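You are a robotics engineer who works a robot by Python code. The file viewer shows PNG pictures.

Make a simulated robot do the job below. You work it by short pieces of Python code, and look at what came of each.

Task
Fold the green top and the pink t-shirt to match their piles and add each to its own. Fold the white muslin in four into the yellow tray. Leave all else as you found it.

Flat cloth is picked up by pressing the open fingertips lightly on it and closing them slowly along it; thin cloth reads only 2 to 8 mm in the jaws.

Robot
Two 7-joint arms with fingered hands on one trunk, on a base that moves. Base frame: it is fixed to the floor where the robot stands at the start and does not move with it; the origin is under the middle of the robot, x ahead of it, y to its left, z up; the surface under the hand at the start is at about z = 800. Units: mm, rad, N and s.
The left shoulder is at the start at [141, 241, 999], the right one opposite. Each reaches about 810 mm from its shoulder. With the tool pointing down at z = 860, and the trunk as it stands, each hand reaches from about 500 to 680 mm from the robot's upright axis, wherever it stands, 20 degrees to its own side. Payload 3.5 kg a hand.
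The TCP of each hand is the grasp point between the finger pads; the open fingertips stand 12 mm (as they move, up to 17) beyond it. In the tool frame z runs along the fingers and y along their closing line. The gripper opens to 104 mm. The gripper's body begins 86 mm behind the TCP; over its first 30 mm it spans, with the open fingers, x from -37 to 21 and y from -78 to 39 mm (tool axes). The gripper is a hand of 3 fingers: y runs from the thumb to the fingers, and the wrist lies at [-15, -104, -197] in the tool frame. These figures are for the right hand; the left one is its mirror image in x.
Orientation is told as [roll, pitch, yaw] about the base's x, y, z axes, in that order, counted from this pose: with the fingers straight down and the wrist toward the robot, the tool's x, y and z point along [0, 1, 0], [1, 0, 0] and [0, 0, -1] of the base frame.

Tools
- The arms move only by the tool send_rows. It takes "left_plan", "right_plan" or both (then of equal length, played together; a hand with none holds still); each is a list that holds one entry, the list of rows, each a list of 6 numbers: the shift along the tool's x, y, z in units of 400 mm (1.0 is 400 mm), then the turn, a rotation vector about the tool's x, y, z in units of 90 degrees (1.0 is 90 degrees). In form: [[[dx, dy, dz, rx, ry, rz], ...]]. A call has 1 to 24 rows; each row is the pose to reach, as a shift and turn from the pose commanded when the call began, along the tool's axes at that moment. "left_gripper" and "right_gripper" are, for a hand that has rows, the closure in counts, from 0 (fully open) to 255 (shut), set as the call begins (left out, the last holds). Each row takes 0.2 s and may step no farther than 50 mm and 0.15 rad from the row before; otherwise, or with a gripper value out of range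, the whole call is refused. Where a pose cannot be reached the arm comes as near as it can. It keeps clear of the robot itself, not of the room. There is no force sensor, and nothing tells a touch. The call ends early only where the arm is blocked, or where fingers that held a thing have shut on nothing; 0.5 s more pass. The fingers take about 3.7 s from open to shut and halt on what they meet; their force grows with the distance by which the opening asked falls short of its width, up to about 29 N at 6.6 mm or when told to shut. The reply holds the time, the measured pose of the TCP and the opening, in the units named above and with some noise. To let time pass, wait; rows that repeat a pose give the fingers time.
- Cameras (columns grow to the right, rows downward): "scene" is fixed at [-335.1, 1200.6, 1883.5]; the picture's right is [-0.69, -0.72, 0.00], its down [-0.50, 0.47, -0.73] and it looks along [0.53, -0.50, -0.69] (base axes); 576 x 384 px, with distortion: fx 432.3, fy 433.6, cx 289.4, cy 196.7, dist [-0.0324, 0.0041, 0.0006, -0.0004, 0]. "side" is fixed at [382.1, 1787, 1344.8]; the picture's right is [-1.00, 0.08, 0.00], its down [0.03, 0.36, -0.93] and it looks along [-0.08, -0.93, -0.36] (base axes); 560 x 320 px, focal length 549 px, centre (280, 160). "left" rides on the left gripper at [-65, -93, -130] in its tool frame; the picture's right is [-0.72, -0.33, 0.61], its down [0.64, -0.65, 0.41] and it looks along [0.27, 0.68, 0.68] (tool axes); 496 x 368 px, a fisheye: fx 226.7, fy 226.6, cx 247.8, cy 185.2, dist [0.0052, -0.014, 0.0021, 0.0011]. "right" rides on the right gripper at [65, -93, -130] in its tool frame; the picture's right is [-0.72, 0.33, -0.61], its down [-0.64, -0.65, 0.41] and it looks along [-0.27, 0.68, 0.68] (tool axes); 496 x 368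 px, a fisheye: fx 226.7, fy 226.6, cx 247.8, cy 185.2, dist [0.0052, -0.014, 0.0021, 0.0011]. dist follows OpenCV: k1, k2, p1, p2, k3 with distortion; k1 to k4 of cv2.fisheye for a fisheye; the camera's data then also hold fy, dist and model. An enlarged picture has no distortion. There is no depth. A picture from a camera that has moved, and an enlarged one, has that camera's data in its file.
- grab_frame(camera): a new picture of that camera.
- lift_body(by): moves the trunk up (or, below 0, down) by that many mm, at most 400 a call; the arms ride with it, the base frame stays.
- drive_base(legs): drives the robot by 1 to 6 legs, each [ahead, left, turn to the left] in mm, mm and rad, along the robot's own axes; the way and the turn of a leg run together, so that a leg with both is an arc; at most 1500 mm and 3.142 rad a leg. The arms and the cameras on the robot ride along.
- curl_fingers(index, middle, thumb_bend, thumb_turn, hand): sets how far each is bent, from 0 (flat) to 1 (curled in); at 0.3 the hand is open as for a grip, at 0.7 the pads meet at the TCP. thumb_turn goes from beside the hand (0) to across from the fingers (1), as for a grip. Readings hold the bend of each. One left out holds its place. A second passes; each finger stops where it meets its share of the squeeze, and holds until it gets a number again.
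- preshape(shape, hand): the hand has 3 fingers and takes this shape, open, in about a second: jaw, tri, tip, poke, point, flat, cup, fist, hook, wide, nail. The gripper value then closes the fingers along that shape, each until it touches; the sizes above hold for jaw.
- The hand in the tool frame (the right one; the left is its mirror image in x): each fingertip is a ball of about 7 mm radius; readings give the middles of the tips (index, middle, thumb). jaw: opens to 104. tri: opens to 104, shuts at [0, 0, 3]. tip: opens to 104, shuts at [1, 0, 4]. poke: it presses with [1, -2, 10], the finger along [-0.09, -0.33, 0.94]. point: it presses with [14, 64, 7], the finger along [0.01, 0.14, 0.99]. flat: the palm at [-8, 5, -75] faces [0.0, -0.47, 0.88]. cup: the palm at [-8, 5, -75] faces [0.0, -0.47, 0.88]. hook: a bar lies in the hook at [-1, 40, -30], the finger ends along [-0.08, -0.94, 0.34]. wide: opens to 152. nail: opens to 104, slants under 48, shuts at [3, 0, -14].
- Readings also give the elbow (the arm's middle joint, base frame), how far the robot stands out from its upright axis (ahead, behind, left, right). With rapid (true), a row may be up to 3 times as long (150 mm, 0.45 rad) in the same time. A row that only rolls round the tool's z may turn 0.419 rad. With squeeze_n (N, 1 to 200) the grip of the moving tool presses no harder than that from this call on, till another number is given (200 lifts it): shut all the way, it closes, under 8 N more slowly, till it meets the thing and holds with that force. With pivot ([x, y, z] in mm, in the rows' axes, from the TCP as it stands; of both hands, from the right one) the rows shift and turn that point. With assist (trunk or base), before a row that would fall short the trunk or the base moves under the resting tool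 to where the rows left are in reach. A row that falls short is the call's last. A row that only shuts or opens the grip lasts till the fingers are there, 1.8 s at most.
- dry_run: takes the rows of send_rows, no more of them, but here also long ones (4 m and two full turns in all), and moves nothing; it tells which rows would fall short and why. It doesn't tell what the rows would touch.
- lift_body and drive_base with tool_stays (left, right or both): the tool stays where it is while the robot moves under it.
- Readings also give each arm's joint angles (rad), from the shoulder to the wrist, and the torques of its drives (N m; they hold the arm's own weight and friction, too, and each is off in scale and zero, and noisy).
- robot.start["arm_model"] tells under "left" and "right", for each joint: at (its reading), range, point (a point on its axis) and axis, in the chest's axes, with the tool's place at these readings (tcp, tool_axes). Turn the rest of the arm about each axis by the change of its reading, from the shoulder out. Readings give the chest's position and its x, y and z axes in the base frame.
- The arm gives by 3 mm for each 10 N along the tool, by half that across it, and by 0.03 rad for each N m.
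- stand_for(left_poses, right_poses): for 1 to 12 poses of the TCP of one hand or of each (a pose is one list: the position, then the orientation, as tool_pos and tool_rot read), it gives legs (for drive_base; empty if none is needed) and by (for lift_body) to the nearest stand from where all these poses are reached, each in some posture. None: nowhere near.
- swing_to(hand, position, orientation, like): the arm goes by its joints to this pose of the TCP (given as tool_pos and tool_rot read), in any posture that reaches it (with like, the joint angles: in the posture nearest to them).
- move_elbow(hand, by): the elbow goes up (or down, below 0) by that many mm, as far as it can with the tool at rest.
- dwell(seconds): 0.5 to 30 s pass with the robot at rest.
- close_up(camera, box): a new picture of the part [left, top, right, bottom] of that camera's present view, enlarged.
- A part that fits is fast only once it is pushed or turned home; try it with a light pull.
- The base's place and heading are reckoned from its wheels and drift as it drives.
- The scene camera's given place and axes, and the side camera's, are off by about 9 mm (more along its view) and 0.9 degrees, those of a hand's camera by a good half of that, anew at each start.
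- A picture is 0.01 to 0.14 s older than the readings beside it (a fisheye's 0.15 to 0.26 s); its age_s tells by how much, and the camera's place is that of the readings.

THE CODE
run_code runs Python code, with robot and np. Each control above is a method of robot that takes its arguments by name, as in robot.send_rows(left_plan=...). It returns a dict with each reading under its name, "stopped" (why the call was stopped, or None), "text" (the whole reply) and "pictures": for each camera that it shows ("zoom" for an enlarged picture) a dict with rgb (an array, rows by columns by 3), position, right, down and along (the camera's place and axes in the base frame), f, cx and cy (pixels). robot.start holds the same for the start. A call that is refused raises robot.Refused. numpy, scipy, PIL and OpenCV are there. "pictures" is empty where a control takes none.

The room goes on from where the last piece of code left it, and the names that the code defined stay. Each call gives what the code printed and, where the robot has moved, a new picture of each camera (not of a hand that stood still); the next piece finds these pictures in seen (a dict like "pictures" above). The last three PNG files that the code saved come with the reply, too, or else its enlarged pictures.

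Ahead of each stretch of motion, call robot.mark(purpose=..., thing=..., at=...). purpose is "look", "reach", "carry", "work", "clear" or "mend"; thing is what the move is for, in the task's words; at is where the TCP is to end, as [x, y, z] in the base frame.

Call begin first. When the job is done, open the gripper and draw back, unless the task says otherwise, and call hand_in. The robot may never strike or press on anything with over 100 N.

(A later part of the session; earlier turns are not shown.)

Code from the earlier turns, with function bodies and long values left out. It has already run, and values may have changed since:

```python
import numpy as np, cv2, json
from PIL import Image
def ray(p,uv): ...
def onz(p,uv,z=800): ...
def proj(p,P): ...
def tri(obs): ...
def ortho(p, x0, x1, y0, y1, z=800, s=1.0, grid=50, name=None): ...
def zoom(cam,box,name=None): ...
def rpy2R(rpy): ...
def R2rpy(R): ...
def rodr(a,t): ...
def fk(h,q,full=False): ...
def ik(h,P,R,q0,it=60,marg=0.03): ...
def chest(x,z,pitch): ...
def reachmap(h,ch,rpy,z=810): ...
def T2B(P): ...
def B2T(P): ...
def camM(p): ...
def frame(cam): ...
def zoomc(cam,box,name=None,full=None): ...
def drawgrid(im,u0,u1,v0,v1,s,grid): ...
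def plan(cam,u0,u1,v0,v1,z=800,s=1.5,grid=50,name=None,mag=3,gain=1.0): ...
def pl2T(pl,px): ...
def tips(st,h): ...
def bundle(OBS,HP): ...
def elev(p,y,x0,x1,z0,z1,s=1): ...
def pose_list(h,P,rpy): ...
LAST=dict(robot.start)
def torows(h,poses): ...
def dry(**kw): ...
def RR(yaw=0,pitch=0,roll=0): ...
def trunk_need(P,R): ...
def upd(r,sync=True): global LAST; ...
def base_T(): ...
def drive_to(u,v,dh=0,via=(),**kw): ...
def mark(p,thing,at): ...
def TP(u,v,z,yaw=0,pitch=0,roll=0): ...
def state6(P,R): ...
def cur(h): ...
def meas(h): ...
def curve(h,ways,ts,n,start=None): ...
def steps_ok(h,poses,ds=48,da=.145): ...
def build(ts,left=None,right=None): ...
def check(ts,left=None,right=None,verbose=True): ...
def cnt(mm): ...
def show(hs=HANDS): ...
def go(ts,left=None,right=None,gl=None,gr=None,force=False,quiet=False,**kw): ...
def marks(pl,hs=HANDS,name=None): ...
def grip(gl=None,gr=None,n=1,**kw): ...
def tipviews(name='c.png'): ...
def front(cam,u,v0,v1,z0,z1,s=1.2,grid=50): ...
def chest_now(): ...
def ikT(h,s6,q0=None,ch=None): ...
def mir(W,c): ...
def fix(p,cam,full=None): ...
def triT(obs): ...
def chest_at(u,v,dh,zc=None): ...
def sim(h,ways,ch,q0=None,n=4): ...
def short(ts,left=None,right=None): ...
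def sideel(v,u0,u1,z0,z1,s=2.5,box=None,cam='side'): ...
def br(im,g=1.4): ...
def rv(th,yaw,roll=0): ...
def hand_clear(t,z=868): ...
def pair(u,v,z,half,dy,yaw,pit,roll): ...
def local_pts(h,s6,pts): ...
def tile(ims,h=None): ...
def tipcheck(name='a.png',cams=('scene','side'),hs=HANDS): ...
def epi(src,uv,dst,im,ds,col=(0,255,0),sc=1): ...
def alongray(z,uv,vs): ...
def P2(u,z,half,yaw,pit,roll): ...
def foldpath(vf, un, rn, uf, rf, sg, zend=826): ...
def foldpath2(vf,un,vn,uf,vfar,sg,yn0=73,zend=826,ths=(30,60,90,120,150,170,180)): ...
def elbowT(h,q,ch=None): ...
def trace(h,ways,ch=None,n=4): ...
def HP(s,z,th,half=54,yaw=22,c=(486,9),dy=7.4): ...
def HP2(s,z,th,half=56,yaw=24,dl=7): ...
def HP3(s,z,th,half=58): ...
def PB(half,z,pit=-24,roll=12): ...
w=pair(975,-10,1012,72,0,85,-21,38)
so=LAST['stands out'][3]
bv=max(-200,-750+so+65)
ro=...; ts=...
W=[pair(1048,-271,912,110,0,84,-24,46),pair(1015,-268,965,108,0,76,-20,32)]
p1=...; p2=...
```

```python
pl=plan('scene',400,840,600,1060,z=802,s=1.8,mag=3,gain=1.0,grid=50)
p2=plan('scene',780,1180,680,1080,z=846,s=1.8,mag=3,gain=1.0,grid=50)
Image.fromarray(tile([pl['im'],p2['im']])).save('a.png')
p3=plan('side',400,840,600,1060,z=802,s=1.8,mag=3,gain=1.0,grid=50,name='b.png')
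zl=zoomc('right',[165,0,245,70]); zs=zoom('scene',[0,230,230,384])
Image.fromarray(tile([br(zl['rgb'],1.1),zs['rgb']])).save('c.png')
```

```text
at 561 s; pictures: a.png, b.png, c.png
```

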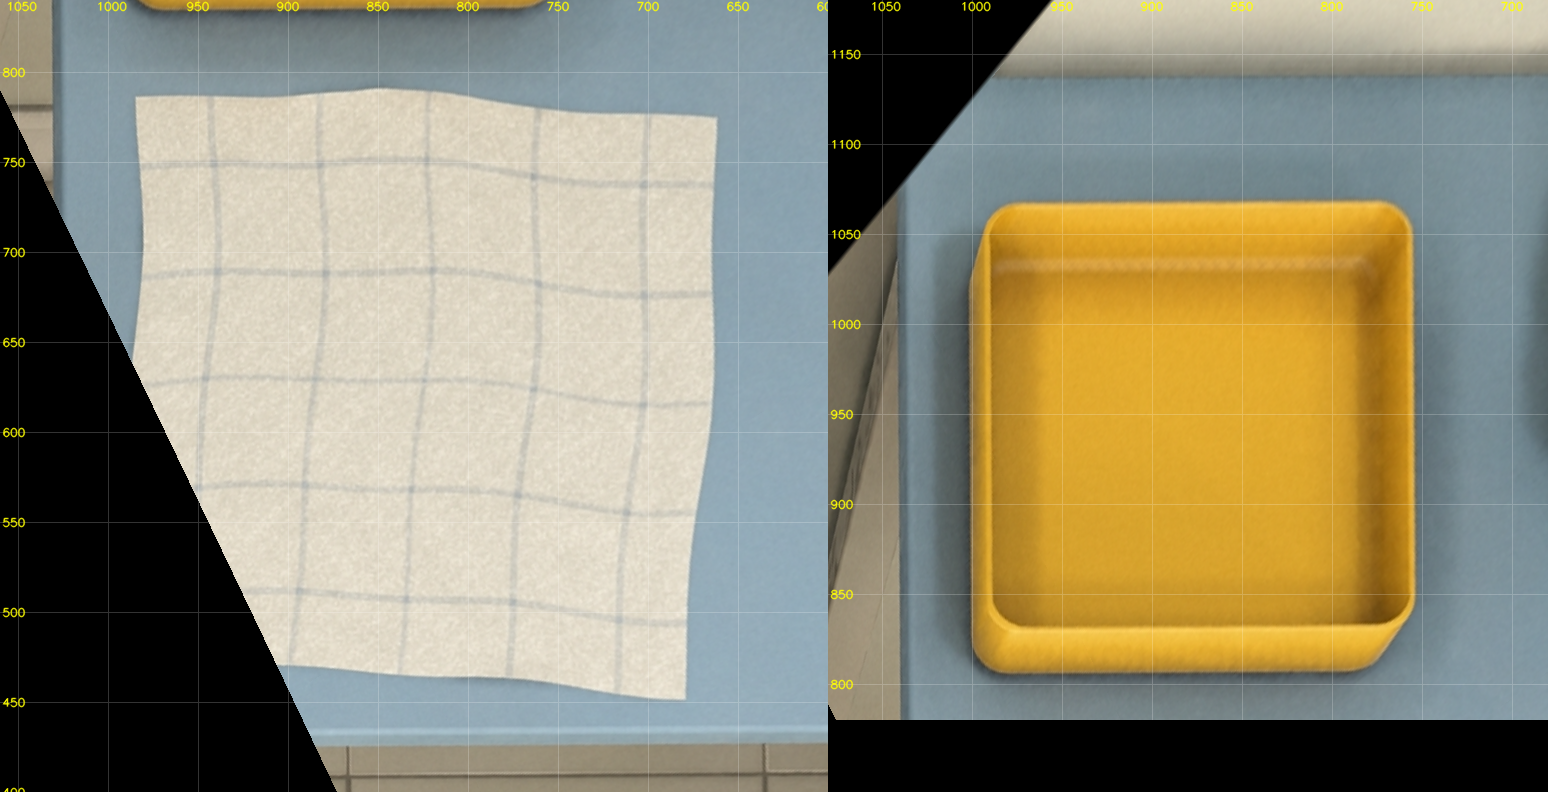

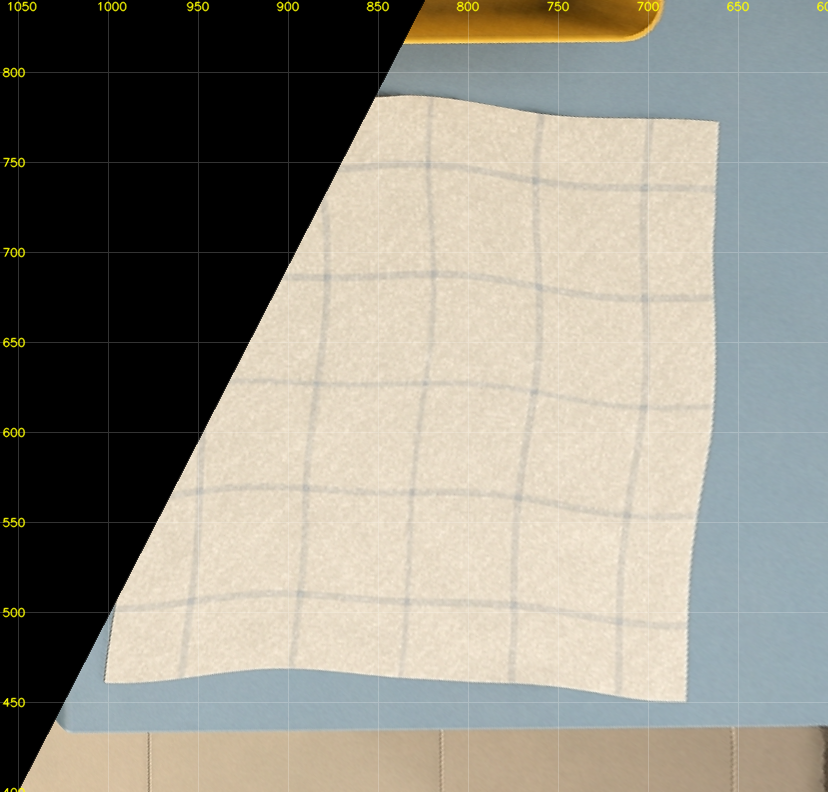

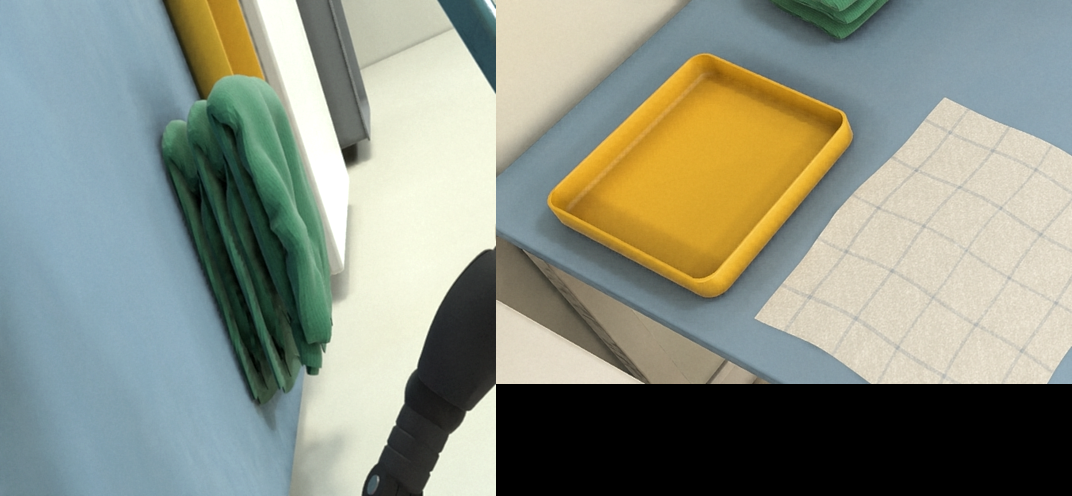

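```python
sc=fix(frame('scene'),'scene')
def rayT(p,px):
    d=np.array(p['right'])*(px[0]-p['cx'])/p['f']+np.array(p['down'])*(px[1]-p['cy'])/p['f']+np.array(p['along']); o=np.array(p['position'])
    return B2T(o),B2T(o+d)-B2T(o)
for px in ((343,272),(349,172),(331,272)):
    o,d=rayT(zl,px); print(px,[np.round(o+d*(uu-o[0])/d[0]).tolist() for uu in (1150,1180)])
zs=zoomc('scene',[0,320,96,384])
Image.fromarray(tile([zs['rgb'],frame('right')['rgb']])).save('a.png')
```

```text
(z, uv, vs)
(343, 272) [[1150.0, 1064.0, 855.0], [1180.0, 1224.0, 839.0]]
(349, 172) [[1150.0, 1816.0, 851.0], [1180.0, 2054.0, 835.0]]
(331, 272) [[1150.0, 1091.0, 836.0], [1180.0, 1253.0, 818.0]]
at 561 s; pictures: a.png
```

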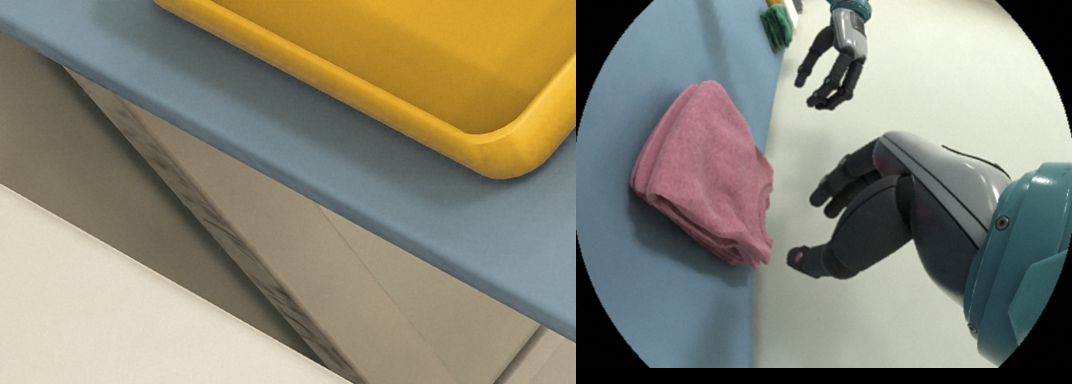

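```python
for px in ((0,185),(352,383)):
    o,d=rayT(zs,px); print(px,[np.round(o+d*(zz-o[2])/d[2]).tolist() for zz in (820,850,880)])
Image.fromarray(sideel(450,860,1160,790,960,s=2.5)).save('a.png')
```

```text
(0, 185) [[1033.0, 1089.0, 820.0], [1008.0, 1094.0, 850.0], [982.0, 1098.0, 880.0]]
(352, 383) [[824.0, 1087.0, 820.0], [805.0, 1092.0, 850.0], [785.0, 1096.0, 880.0]]
at 561 s; pictures: a.png
```

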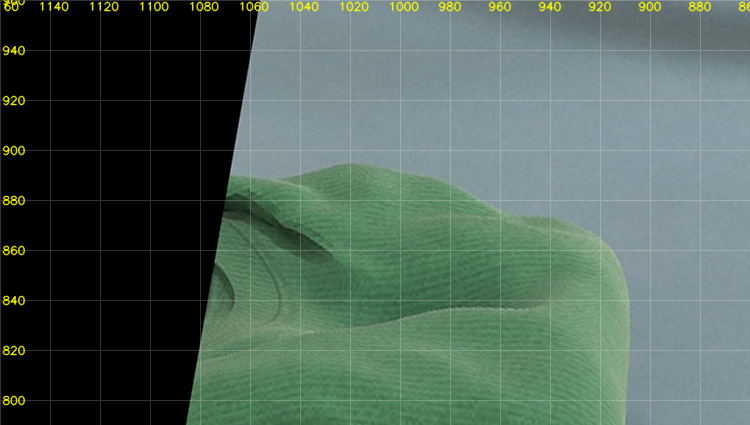

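```python
qLn=np.array([1.281,0.637,-1.299,1.236,1.822,-0.827,-1.379]); qRn=np.array(LAST['right_joint angles'])
print(LAST['left_joint angles'],LAST['right_joint angles'])
for bu in (130,150,170):
    for bv in (860,900):
        ch=chest_at(bu,bv,0,1187)
        print('pinch',bu,bv,sim('left',[[772,975,900,-90,-5,22],[772,975,813,-90,-2,20],[770,915,890,-90,15,22]],ch),sim('right',[[600,900,900,80,-10,10],[474,992,813,88,-2,0],[472,930,890,88,-15,0]],ch)[1:])
    for bv in (660,700,740):
        ch=chest_at(bu,bv,0,1187)
        print('land ',bu,bv,sim('left',[[765,760,890,-90,15,22],[762,730,880,-90,25,24],[760,672,820,-90,38,26]],ch)[1:],sim('right',[[600,800,900,80,-10,10],[468,750,885,88,-28,0],[464,690,820,88,-40,0]],ch)[1:])
```

```text
[1.508, 0.339, -1.056, 1.054, 1.449, -0.7, -0.935] [1.443, 0.494, -0.876, 1.016, 1.639, -0.859, -1.25]
pinch 130 860 ['ok(j4 1.12 m2 0.88)', 'ok(j4 0.88 m2 0.76)', 'ok(j4 1.03 m2 0.63)'] ['ok(j4 1.71 m2 0.55)', 'ok(j4 2.06 m4 0.45)']
pinch 130 900 ['ok(j4 1.11 m2 0.81)', 'ok(j4 0.85 m2 0.68)', 'ok(j4 0.93 m2 0.52)'] ['ok(j4 1.82 m2 0.68)', 'ok(j4 2.13 m4 0.38)']
land  130 660 ['ok(j4 1.09 m2 0.62)', 'ok(j4 0.59 m2 0.21)'] ['ok(j4 2.03 m4 0.49)', 'ok(j4 1.85 m4 0.66)']
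land  130 700 ['ok(j4 0.98 m2 0.50)', 'NO(j4 0.27 m2 0.00)'] ['ok(j4 2.09 m4 0.43)', 'ok(j4 1.87 m4 0.64)']
land  130 740 ['ok(j4 0.82 m2 0.36)', 'NO(j4 0.37 m2 0.00)'] ['ok(j4 2.13 m4 0.38)', 'ok(j4 1.88 m4 0.64)']
pinch 150 860 ['ok(j4 1.26 m2 0.95)', 'ok(j4 1.05 m2 0.84)', 'ok(j4 1.18 m2 0.69)'] ['ok(j4 1.77 m2 0.56)', 'ok(j4 2.13 m4 0.38)']
pinch 150 900 ['ok(j4 1.25 m2 0.87)', 'ok(j4 1.03 m2 0.76)', 'ok(j4 1.09 m2 0.58)'] ['ok(j4 1.89 m4 0.62)', 'ok(j4 2.20 m4 0.31)']
land  150 660 ['ok(j4 1.23 m2 0.68)', 'ok(j4 0.82 m2 0.31)'] ['ok(j4 2.09 m4 0.42)', 'ok(j4 1.92 m4 0.60)']
land  150 700 ['ok(j4 1.13 m2 0.56)', 'ok(j4 0.54 m2 0.11)'] ['ok(j4 2.15 m4 0.36)', 'ok(j4 1.94 m4 0.58)']
land  150 740 ['ok(j4 1.00 m2 0.43)', 'NO(j4 0.41 m2 0.00)'] ['ok(j4 2.20 m4 0.32)', 'ok(j4 1.94 m4 0.57)']
pinch 170 860 ['ok(j4 1.39 m2 1.01)', 'ok(j4 1.19 m2 0.91)', 'ok(j4 1.31 m2 0.75)'] ['ok(j4 1.83 m2 0.56)', 'ok(j4 2.20 m4 0.32)']
pinch 170 900 ['ok(j4 1.38 m2 0.93)', 'ok(j4 1.18 m2 0.83)', 'ok(j4 1.23 m2 0.63)'] ['ok(j4 1.95 m4 0.56)', 'ok(j4 2.27 m4 0.24)']
land  170 660 ['ok(j4 1.35 m2 0.72)', 'ok(j4 0.98 m2 0.37)'] ['ok(j4 2.15 m4 0.36)', 'ok(j4 1.97 m3 0.37)']
land  170 700 ['ok(j4 1.26 m2 0.61)', 'ok(j4 0.78 m2 0.21)'] ['ok(j4 2.22 m4 0.30)', 'ok(j4 1.99 m4 0.52)']
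land  170 740 ['ok(j4 1.14 m2 0.48)', 'NO(j4 0.46 m2 0.00)'] ['ok(j4 2.26 m4 0.25)', 'ok(j4 2.00 m4 0.52)']
at 561 s; pictures: none, as the robot has not moved
```

```python
mark('reach','white muslin',[772,975,813])
r=upd(robot.lift_body(by=70)); print(r['stopped'],LAST['chest position'],LAST['stands out']); show()
drive_to(150,880,0); show()
p1=plan('left',600,1100,620,1060,z=802,s=1.5,mag=1,grid=50)
p2=plan('right',600,1100,620,1060,z=802,s=1.5,mag=1,grid=50)
Image.fromarray(tile([p1['im'],p2['im']])).save('a.png')
```

```text
None [370.3, -75.1, 1186.3] [780.0, 240.0, 330.0, 370.0]
left at [1015.8, -160.7, 1033.5, -76.2, -20.0, 32.2] err [0.0, 0.0, 0.0] gap 39.1 tips [[-5.9, 27.0, 3.9], [11.1, 27.2, 3.7], [0.9, -28.4, 3.3]] elbow [627.0, 51.0, 1097.0]
right at [1016.0, -376.0, 1033.0, 76.1, -19.8, -32.1] err [0.0, 0.0, 0.0] gap 38.4 tips [[5.9, 27.4, 3.7], [-10.6, 26.5, 4.8], [0.0, -28.1, 3.7]] elbow [616.0, -515.0, 1099.0]
base [ 1.502e+02  8.803e+02 -1.000e-01] stopped None
left at [898.8, 934.6, 1034.9, -75.5, -20.0, 32.2] err [0.0, 0.0, 0.0] gap 39.1 tips [[-5.9, 27.0, 3.9], [11.1, 27.2, 3.7], [0.9, -28.4, 3.3]] elbow [509.0, 1141.0, 1098.0]
right at [901.6, 718.3, 1034.8, 76.8, -19.9, -32.2] err [0.0, 0.0, 0.0] gap 38.4 tips [[5.9, 27.4, 3.7], [-10.6, 26.5, 4.8], [0.0, -28.1, 3.7]] elbow [504.0, 574.0, 1100.0]
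at 568 s; pictures: scene, right, left, side, a.png
```

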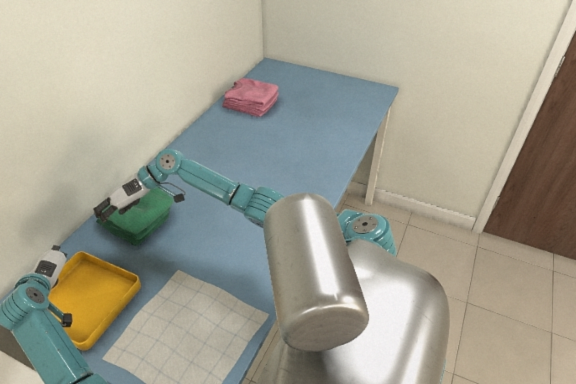

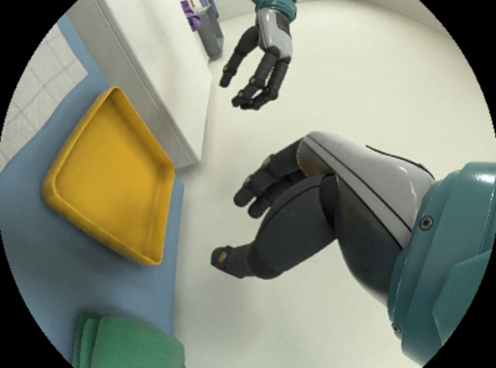

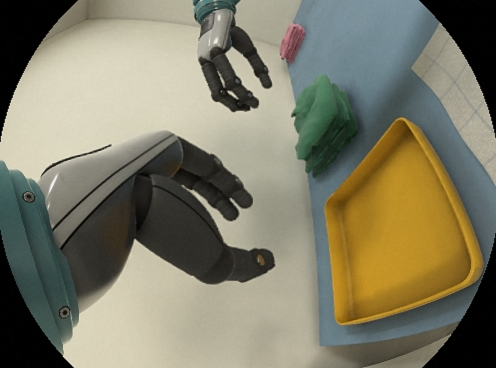

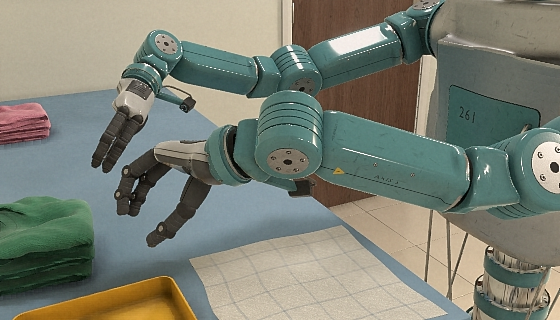

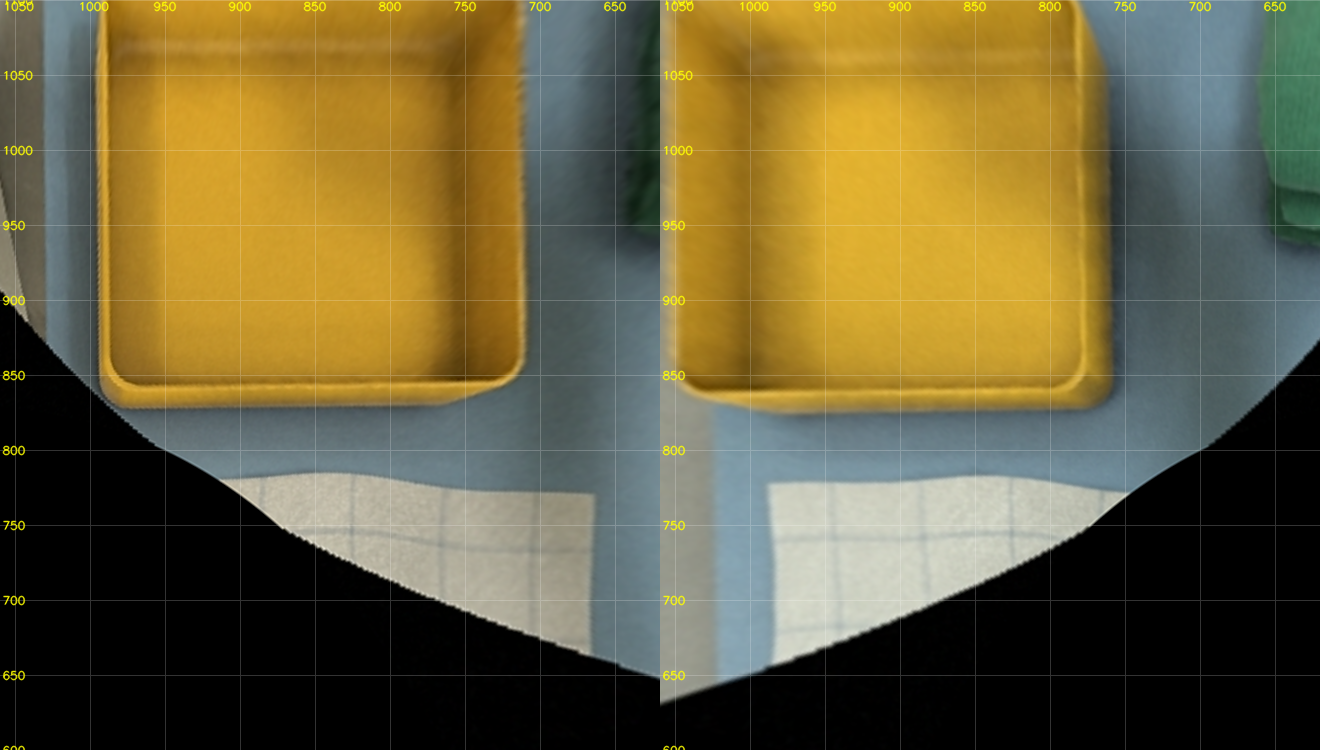

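```python
print(LAST['t'],np.round(base_T(),1)); show()
Lw=[[850,960,985,-80,-14,27],[790,980,900,-88,-7,21],[770,984,858,-90,-4,18]]
Rw=[[740,770,975,80,-18,-18],[560,890,895,86,-14,-3],[480,985,858,88,-8,0]]
ts=[5,11,15]
if check(ts,Lw,Rw):
    mark('reach','white muslin',[768,982,813])
    go(ts,Lw,Rw,gl=28,gr=28)
    p1=plan('left',700,850,900,1050,z=802,s=4,mag=2,grid=10,gain=0.95)
    p2=plan('right',410,560,900,1050,z=802,s=4,mag=2,grid=10,gain=0.95)
    Image.fromarray(tile([p1['im'],p2['im']])).save('a.png')
```

```text
567.9 [ 1.502e+02  8.803e+02 -1.000e-01]
left at [898.8, 934.6, 1034.9, -75.5, -20.0, 32.2] err [0.0, 0.0, 0.0] gap 39.1 tips [[-5.9, 27.0, 3.9], [11.1, 27.2, 3.7], [0.9, -28.4, 3.3]] elbow [509.0, 1141.0, 1098.0]
right at [901.6, 718.3, 1034.8, 76.8, -19.9, -32.2] err [0.0, 0.0, 0.0] gap 38.4 tips [[5.9, 27.4, 3.7], [-10.6, 26.5, 4.8], [0.0, -28.1, 3.7]] elbow [504.0, 574.0, 1100.0]
rows 15 OK
left at [770.0, 984.3, 857.4, -89.9, -4.0, 18.1] err [0.0, 0.3, -0.6] gap 28.3 tips [[-5.6, 20.7, 4.1], [10.8, 21.2, 4.2], [-0.4, -22.2, 3.5]] elbow [461.0, 1195.0, 1017.0]
right at [479.1, 985.6, 857.5, 88.0, -7.9, 0.0] err [-0.9, 0.6, -0.5] gap 26.9 tips [[6.5, 20.9, 3.7], [-11.3, 20.8, 3.6], [0.1, -21.9, 3.0]] elbow [383.0, 621.0, 929.0]
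at 571 s; pictures: scene, right, left, side, a.png
```

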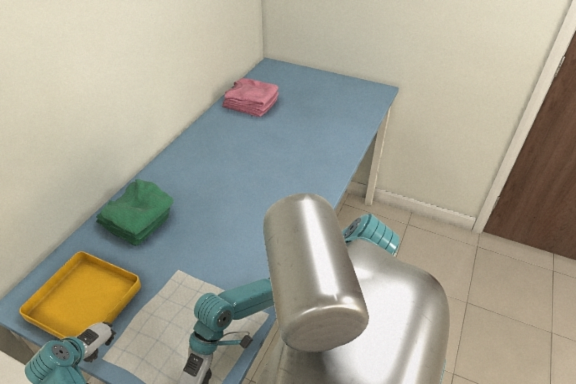

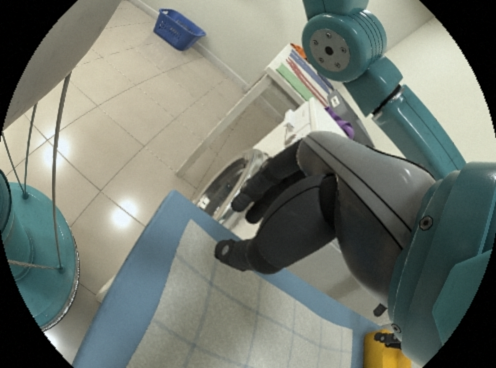

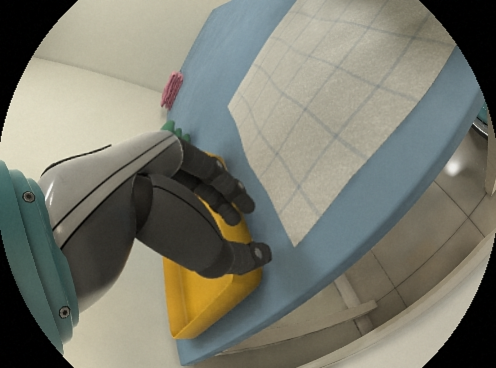

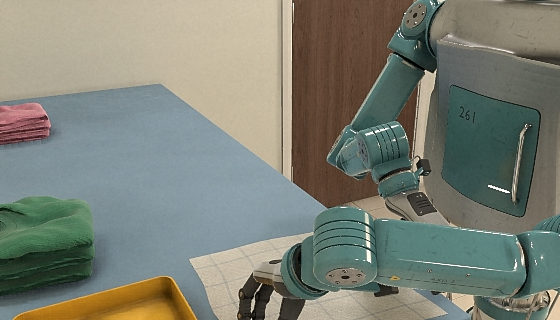

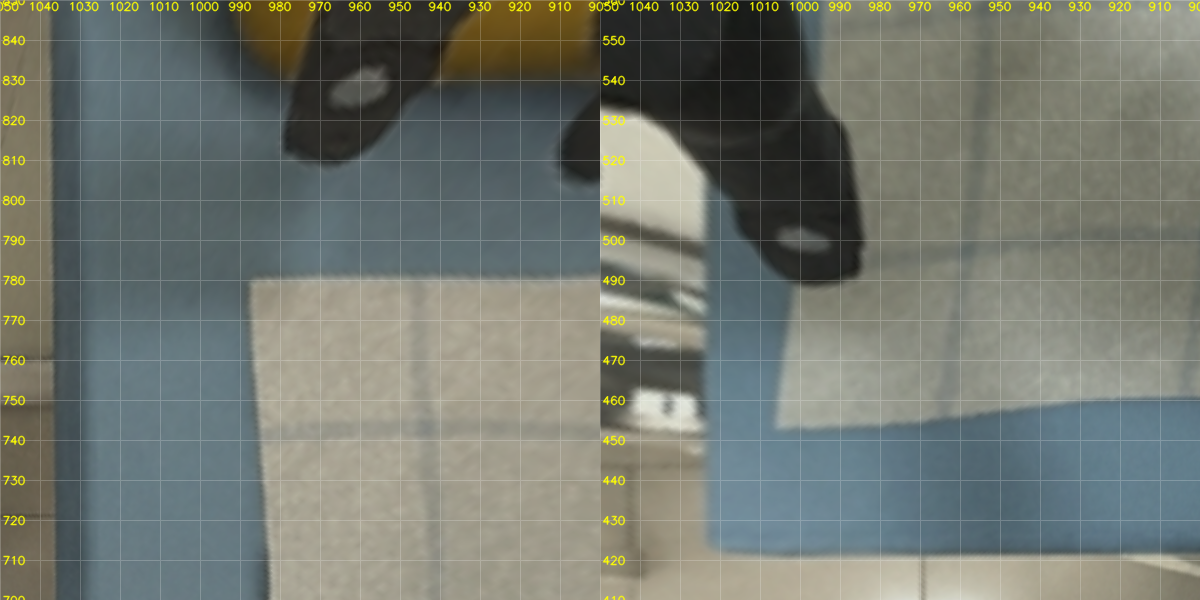

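```python
Lw=[[766,982,830,-90,-1,12],[765,981,812.2,-90,0,10]]
Rw=[[470,995,830,88,-2,0],[468,996,812.0,88,0,0]]
if check([2,5],Lw,Rw):
    go([2,5],Lw,Rw,gl=26,gr=22)
    go([7],[[765,979,811.8,-90,0,10]],[[468,994,811.6,88,0,0]],gl=0,gr=0)
    tipviews()
```

```text
rows 5 OK
left at [764.9, 981.5, 813.0, -90.0, -0.3, 10.1] err [-0.1, 0.5, 0.8] gap 28.1 tips [[-5.9, 19.7, 4.0], [11.1, 19.5, 3.9], [-0.5, -21.3, 2.4]] elbow [476.0, 1161.0, 1030.0]
right at [467.6, 996.5, 812.8, 88.0, 0.0, 0.2] err [-0.4, 0.5, 0.8] gap 20.7 tips [[5.9, 17.6, 4.1], [-11.2, 18.1, 3.7], [-0.3, -18.8, 2.5]] elbow [381.0, 643.0, 927.0]
left at [765.0, 980.0, 812.7, -90.0, -0.2, 10.0] err [-0.0, 1.0, 0.9] gap 0.0 tips [[-5.8, 1.0, 4.1], [10.6, -1.0, 4.2], [1.3, -1.7, 2.2]] elbow [477.0, 1160.0, 1030.0]
right at [467.4, 995.8, 813.8, 88.0, -0.2, 0.1] err [-0.6, 1.8, 2.2] gap 0.0 tips [[5.7, -0.9, 1.5], [-11.1, 2.3, 4.5], [-2.1, -3.6, 3.3]] elbow [380.0, 642.0, 927.0]
at 576 s; pictures: scene, right, left, side, c.png
```

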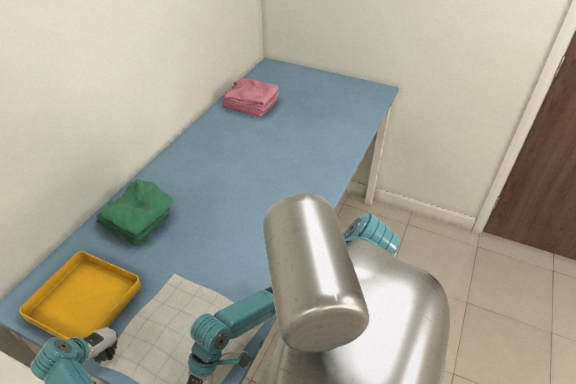

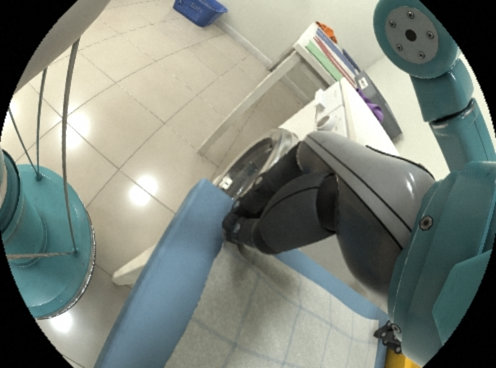

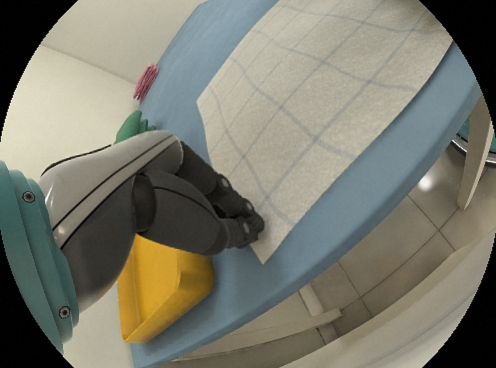

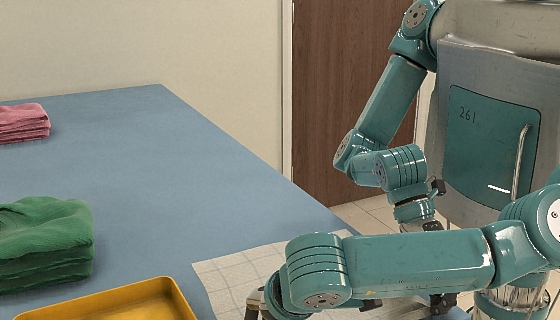

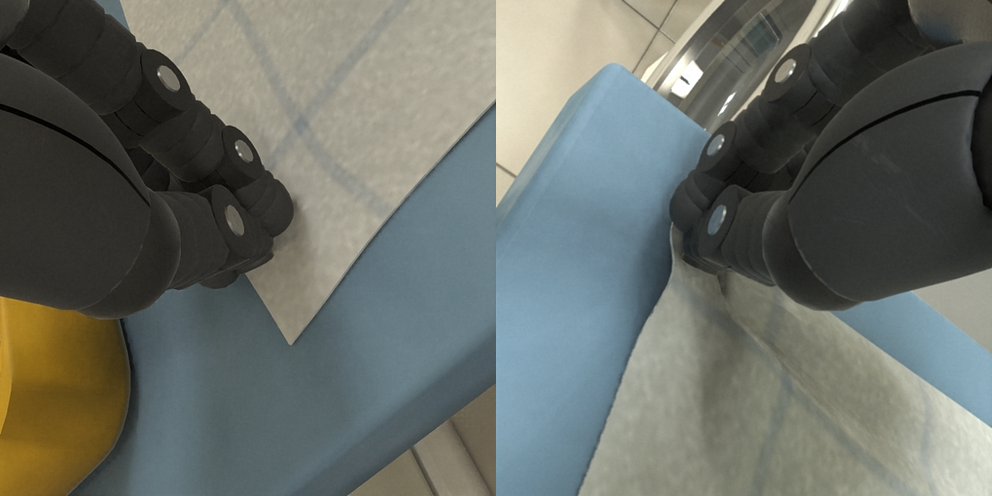

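```python
p1=plan('left',700,850,900,1050,z=802,s=4,mag=2,grid=10,gain=0.95)
p3=plan('scene',420,840,620,1060,z=802,s=1.43,mag=3,gain=1.0,grid=50)
Image.fromarray(tile([p1['im'],p3['im']])).save('a.png')
for ro in (0,3): print(ro,check([2,4],[[752,996,826,-90,-3,ro],[750,998,812,-90,-3,ro]],None,False))
```

```text
0 True
3 True
at 580 s; pictures: scene, side, a.png
```

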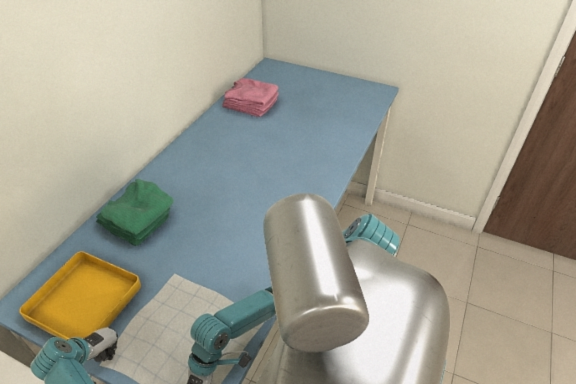

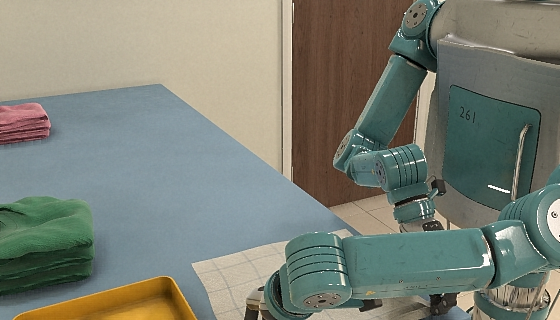

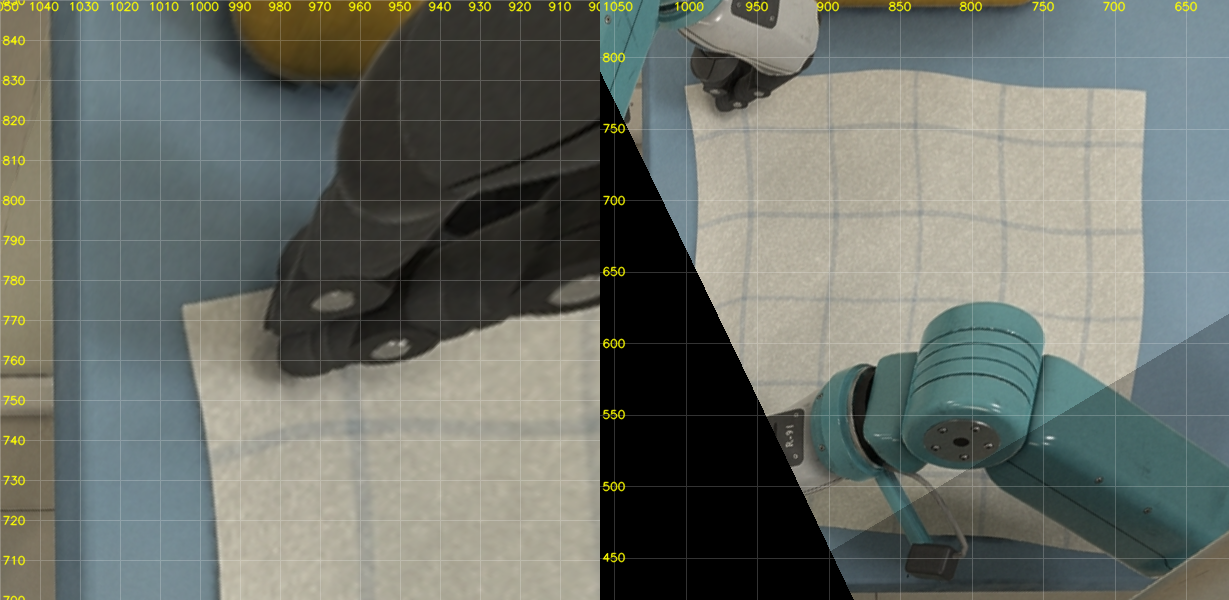

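```python
mark('mend','white muslin',[761,982,812])
go([1],[[765,980,824,-90,-1,8]],None,quiet=True)
go([2,4],[[761,982,824,-90,-4,0],[761,982,811.2,-90,-4,0]],None,gl=20)
go([7],[[761,982,810.8,-90,-4,0]],None,gl=0)
tipviews()
```

```text
rows 4 ['left hand would fall short: row 3, 4 (row 3: the arm is stretched; short by 3.0 mm and 0.0 rad; the last pose is in reach with the trunk moved by -100.0 mm; with assist the robot looks for a place from which the rows are in reach)']
Traceback (most recent call last):
  File "code198", line 3, in <module>
    go([2,4],[[761,982,824,-90,-4,0],[761,982,811.2,-90,-4,0]],None,gl=20)
    ~~^^^^^^^^^^^^^^^^^^^^^^^^^^^^^^^^^^^^^^^^^^^^^^^^^^^^^^^^^^^^^^^^^^^^
  File "code16", line 40, in go
    check(ts,left,right); raise RuntimeError('out of reach, not moved')
                          ^^^^^^^^^^^^^^^^^^^^^^^^^^^^^^^^^^^^^^^^^^^^^
RuntimeError: out of reach, not moved
at 581 s; pictures: scene, left, side
```

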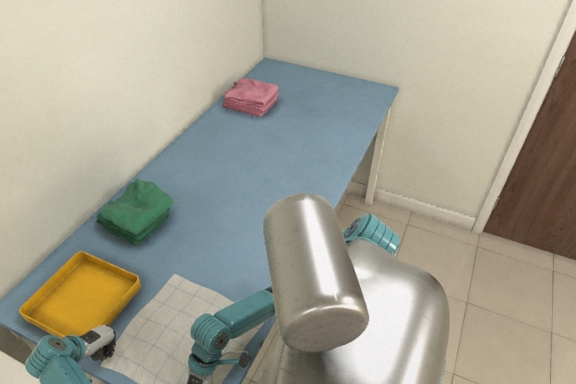

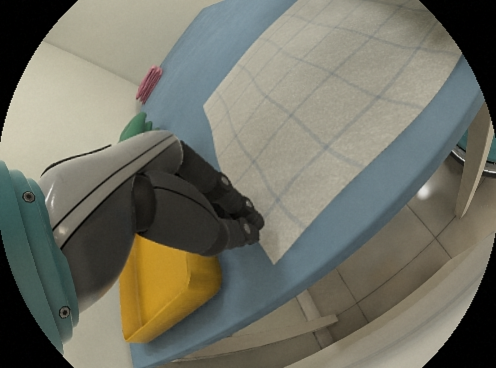

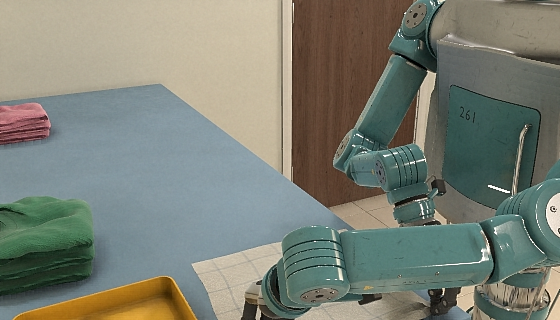

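```python
go([2,4],[[760,982,824,-80,-5,4],[760,982,811.4,-80,-6,4]],None,gl=20)
go([7],[[760,982,811.0,-80,-6,4]],None,gl=0)
tipviews()
```

```text
left at [760.2, 982.7, 814.5, -80.0, -5.7, 4.1] err [0.2, 0.7, 3.1] gap 18.6 tips [[-5.8, 16.8, 4.8], [11.4, 16.7, 4.8], [-0.2, -19.0, 3.1]] elbow [469.0, 1170.0, 1020.0]
left at [759.9, 983.1, 812.5, -80.1, -5.8, 4.1] err [-0.1, 1.1, 1.5] gap 0.0 tips [[-7.0, -1.3, 2.9], [12.3, -1.0, 4.3], [1.9, -2.1, 3.5]] elbow [469.0, 1170.0, 1020.0]
at 585 s; pictures: scene, left, side, c.png
```

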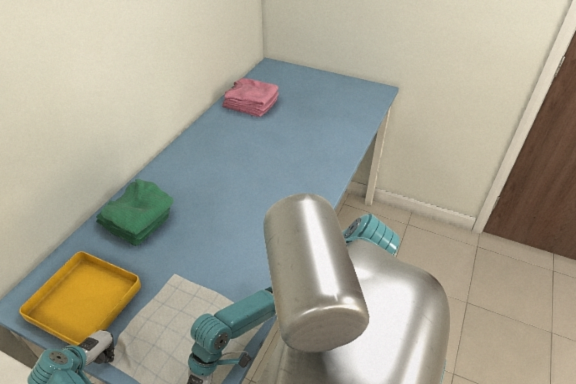

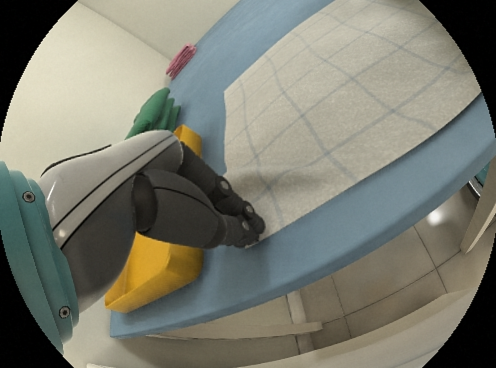

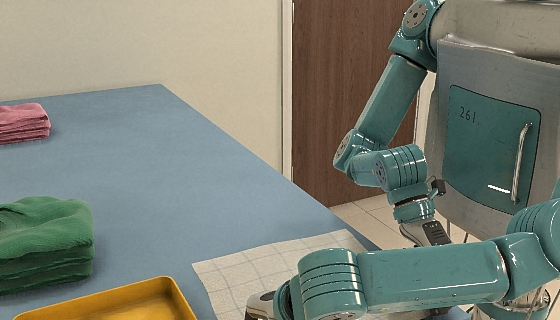

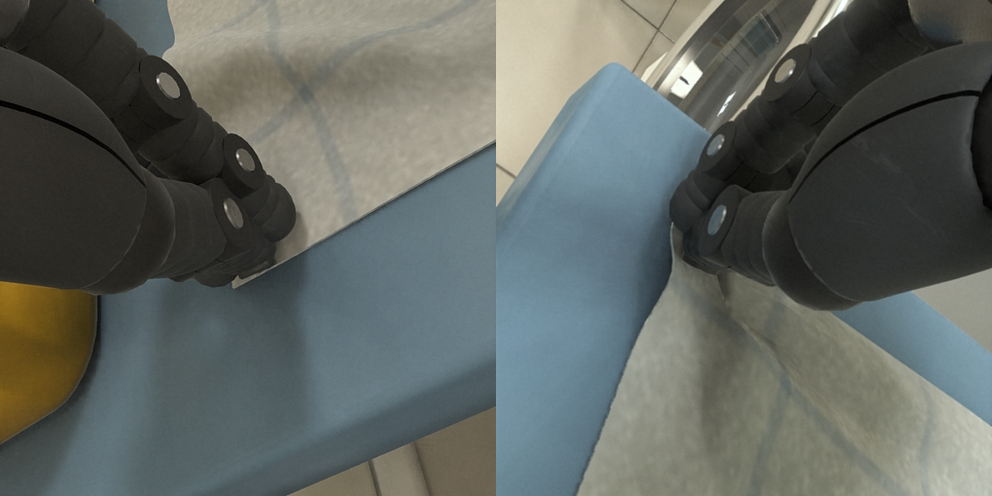

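```python
go([1],[[760,982,824,-80,-5,4]],None,quiet=True)
go([3],[[760,980,834,-82,-3,4]],None,gl=38)
p1=plan('left',690,840,890,1040,z=802,s=4,mag=2,grid=10,gain=1.0)
zl=zoomc('left',[190,130,350,310])
Image.fromarray(tile([p1['im'],br(zl['rgb'],1.2)])).save('a.png')
```

```text
left at [760.3, 980.8, 834.2, -82.0, -3.1, 4.1] err [0.3, 0.8, 0.2] gap 38.2 tips [[-5.9, 25.7, 3.8], [12.7, 25.6, 4.4], [0.4, -27.5, 3.0]] elbow [476.0, 1169.0, 1031.0]
at 589 s; pictures: scene, left, side, a.png
```

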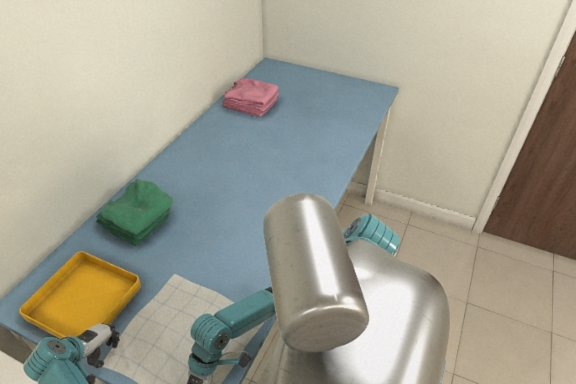

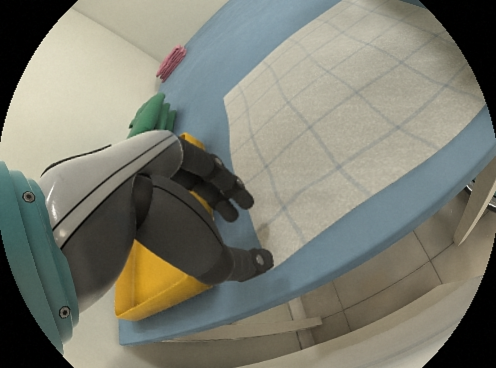

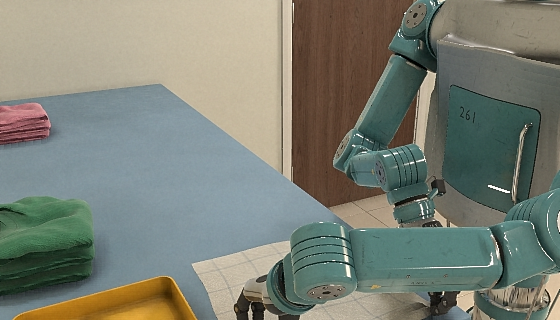

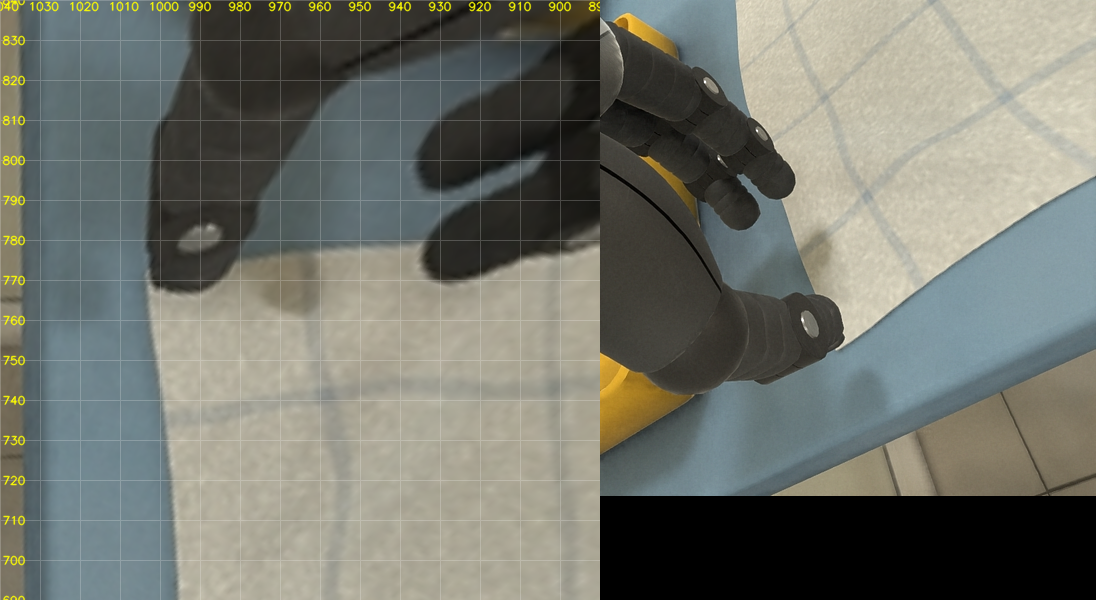

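```python
go([3],[[757,983,810.6,-78,-1.3,3]],None)
go([9],[[757,983,810.4,-78,-1.8,3]],None,gl=0)
tipviews()
```

```text
left at [756.6, 983.6, 812.3, -78.0, -1.2, 3.1] err [-0.4, 0.6, 1.7] gap 38.2 tips [[-5.9, 25.7, 3.8], [12.7, 25.6, 4.4], [0.4, -27.5, 3.0]] elbow [470.0, 1168.0, 1022.0]
left at [757.0, 983.4, 812.8, -78.0, -1.6, 3.3] err [0.0, 0.4, 2.4] gap 0.0 tips [[-5.8, -0.5, 2.7], [12.6, -1.5, 3.9], [2.2, -7.9, 4.6]] elbow [469.0, 1168.0, 1021.0]
at 594 s; pictures: scene, left, side, c.png
```

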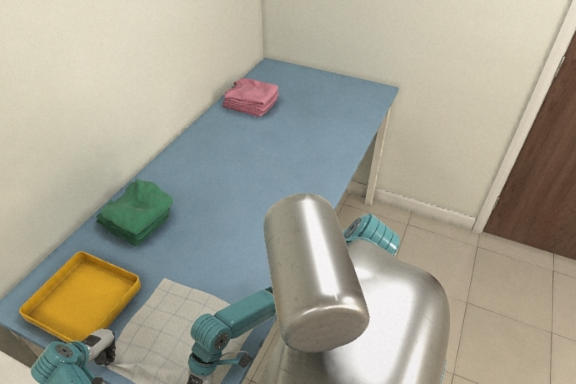

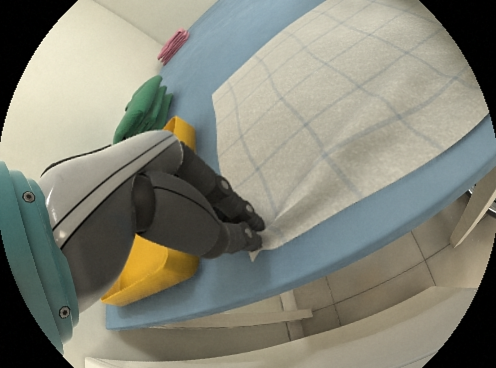

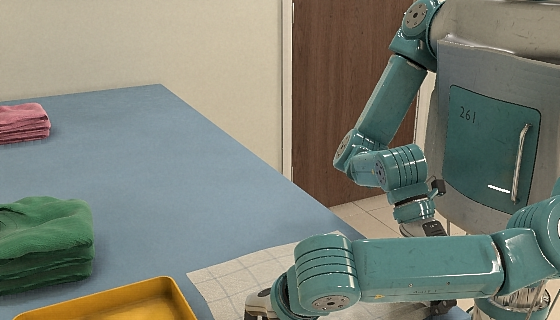

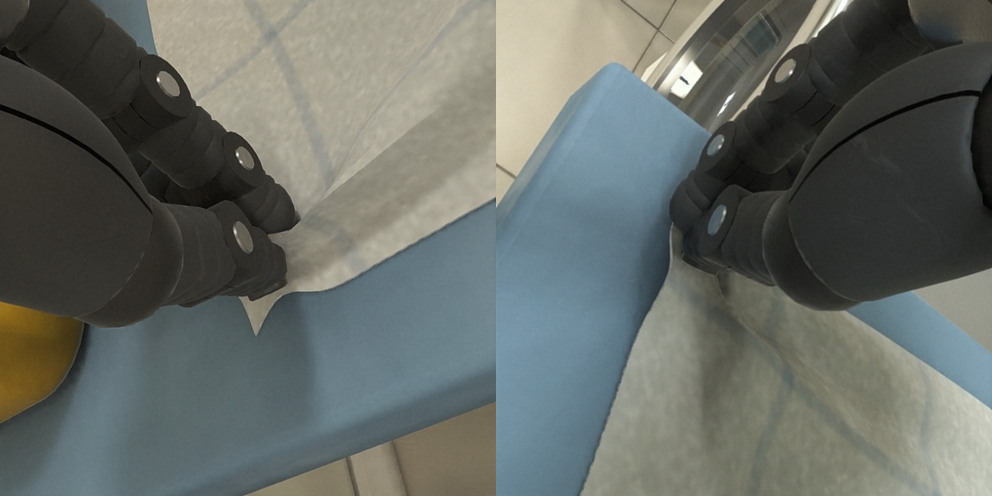

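```python
mark('work','white muslin',[755,710,820])
Lw=[[757,972,838,-80,2,8],[757,930,885,-85,10,16]]
Rw=[[467,985,838,88,-3,0],[466,943,885,88,-12,0]]
go([2,5],Lw,Rw)
p3=plan('scene',420,840,620,1060,z=802,s=1.6,mag=3,gain=1.0,grid=50,name='a.png')
zl=zoomc('left',[190,130,350,310]); zr=zoomc('right',[146,130,306,310]); Image.fromarray(tile([br(zl['rgb'],1.15),br(zr['rgb'],1.15)])).save('b.png')
```

```text
left at [756.8, 930.9, 885.4, -84.7, 10.0, 16.0] err [-0.2, 0.9, 0.4] gap 0.0 tips [[-5.8, -0.5, 2.7], [12.6, -1.5, 3.9], [2.6, -7.3, 2.5]] elbow [486.0, 1155.0, 1046.0]
right at [466.3, 943.2, 885.3, 87.9, -12.2, -0.1] err [0.3, 0.2, 0.3] gap 0.0 tips [[5.7, -0.9, 1.5], [-10.5, 4.3, 6.2], [-2.2, -3.2, 1.8]] elbow [369.0, 574.0, 929.0]
at 596 s; pictures: scene, right, left, side, a.png, b.png
```

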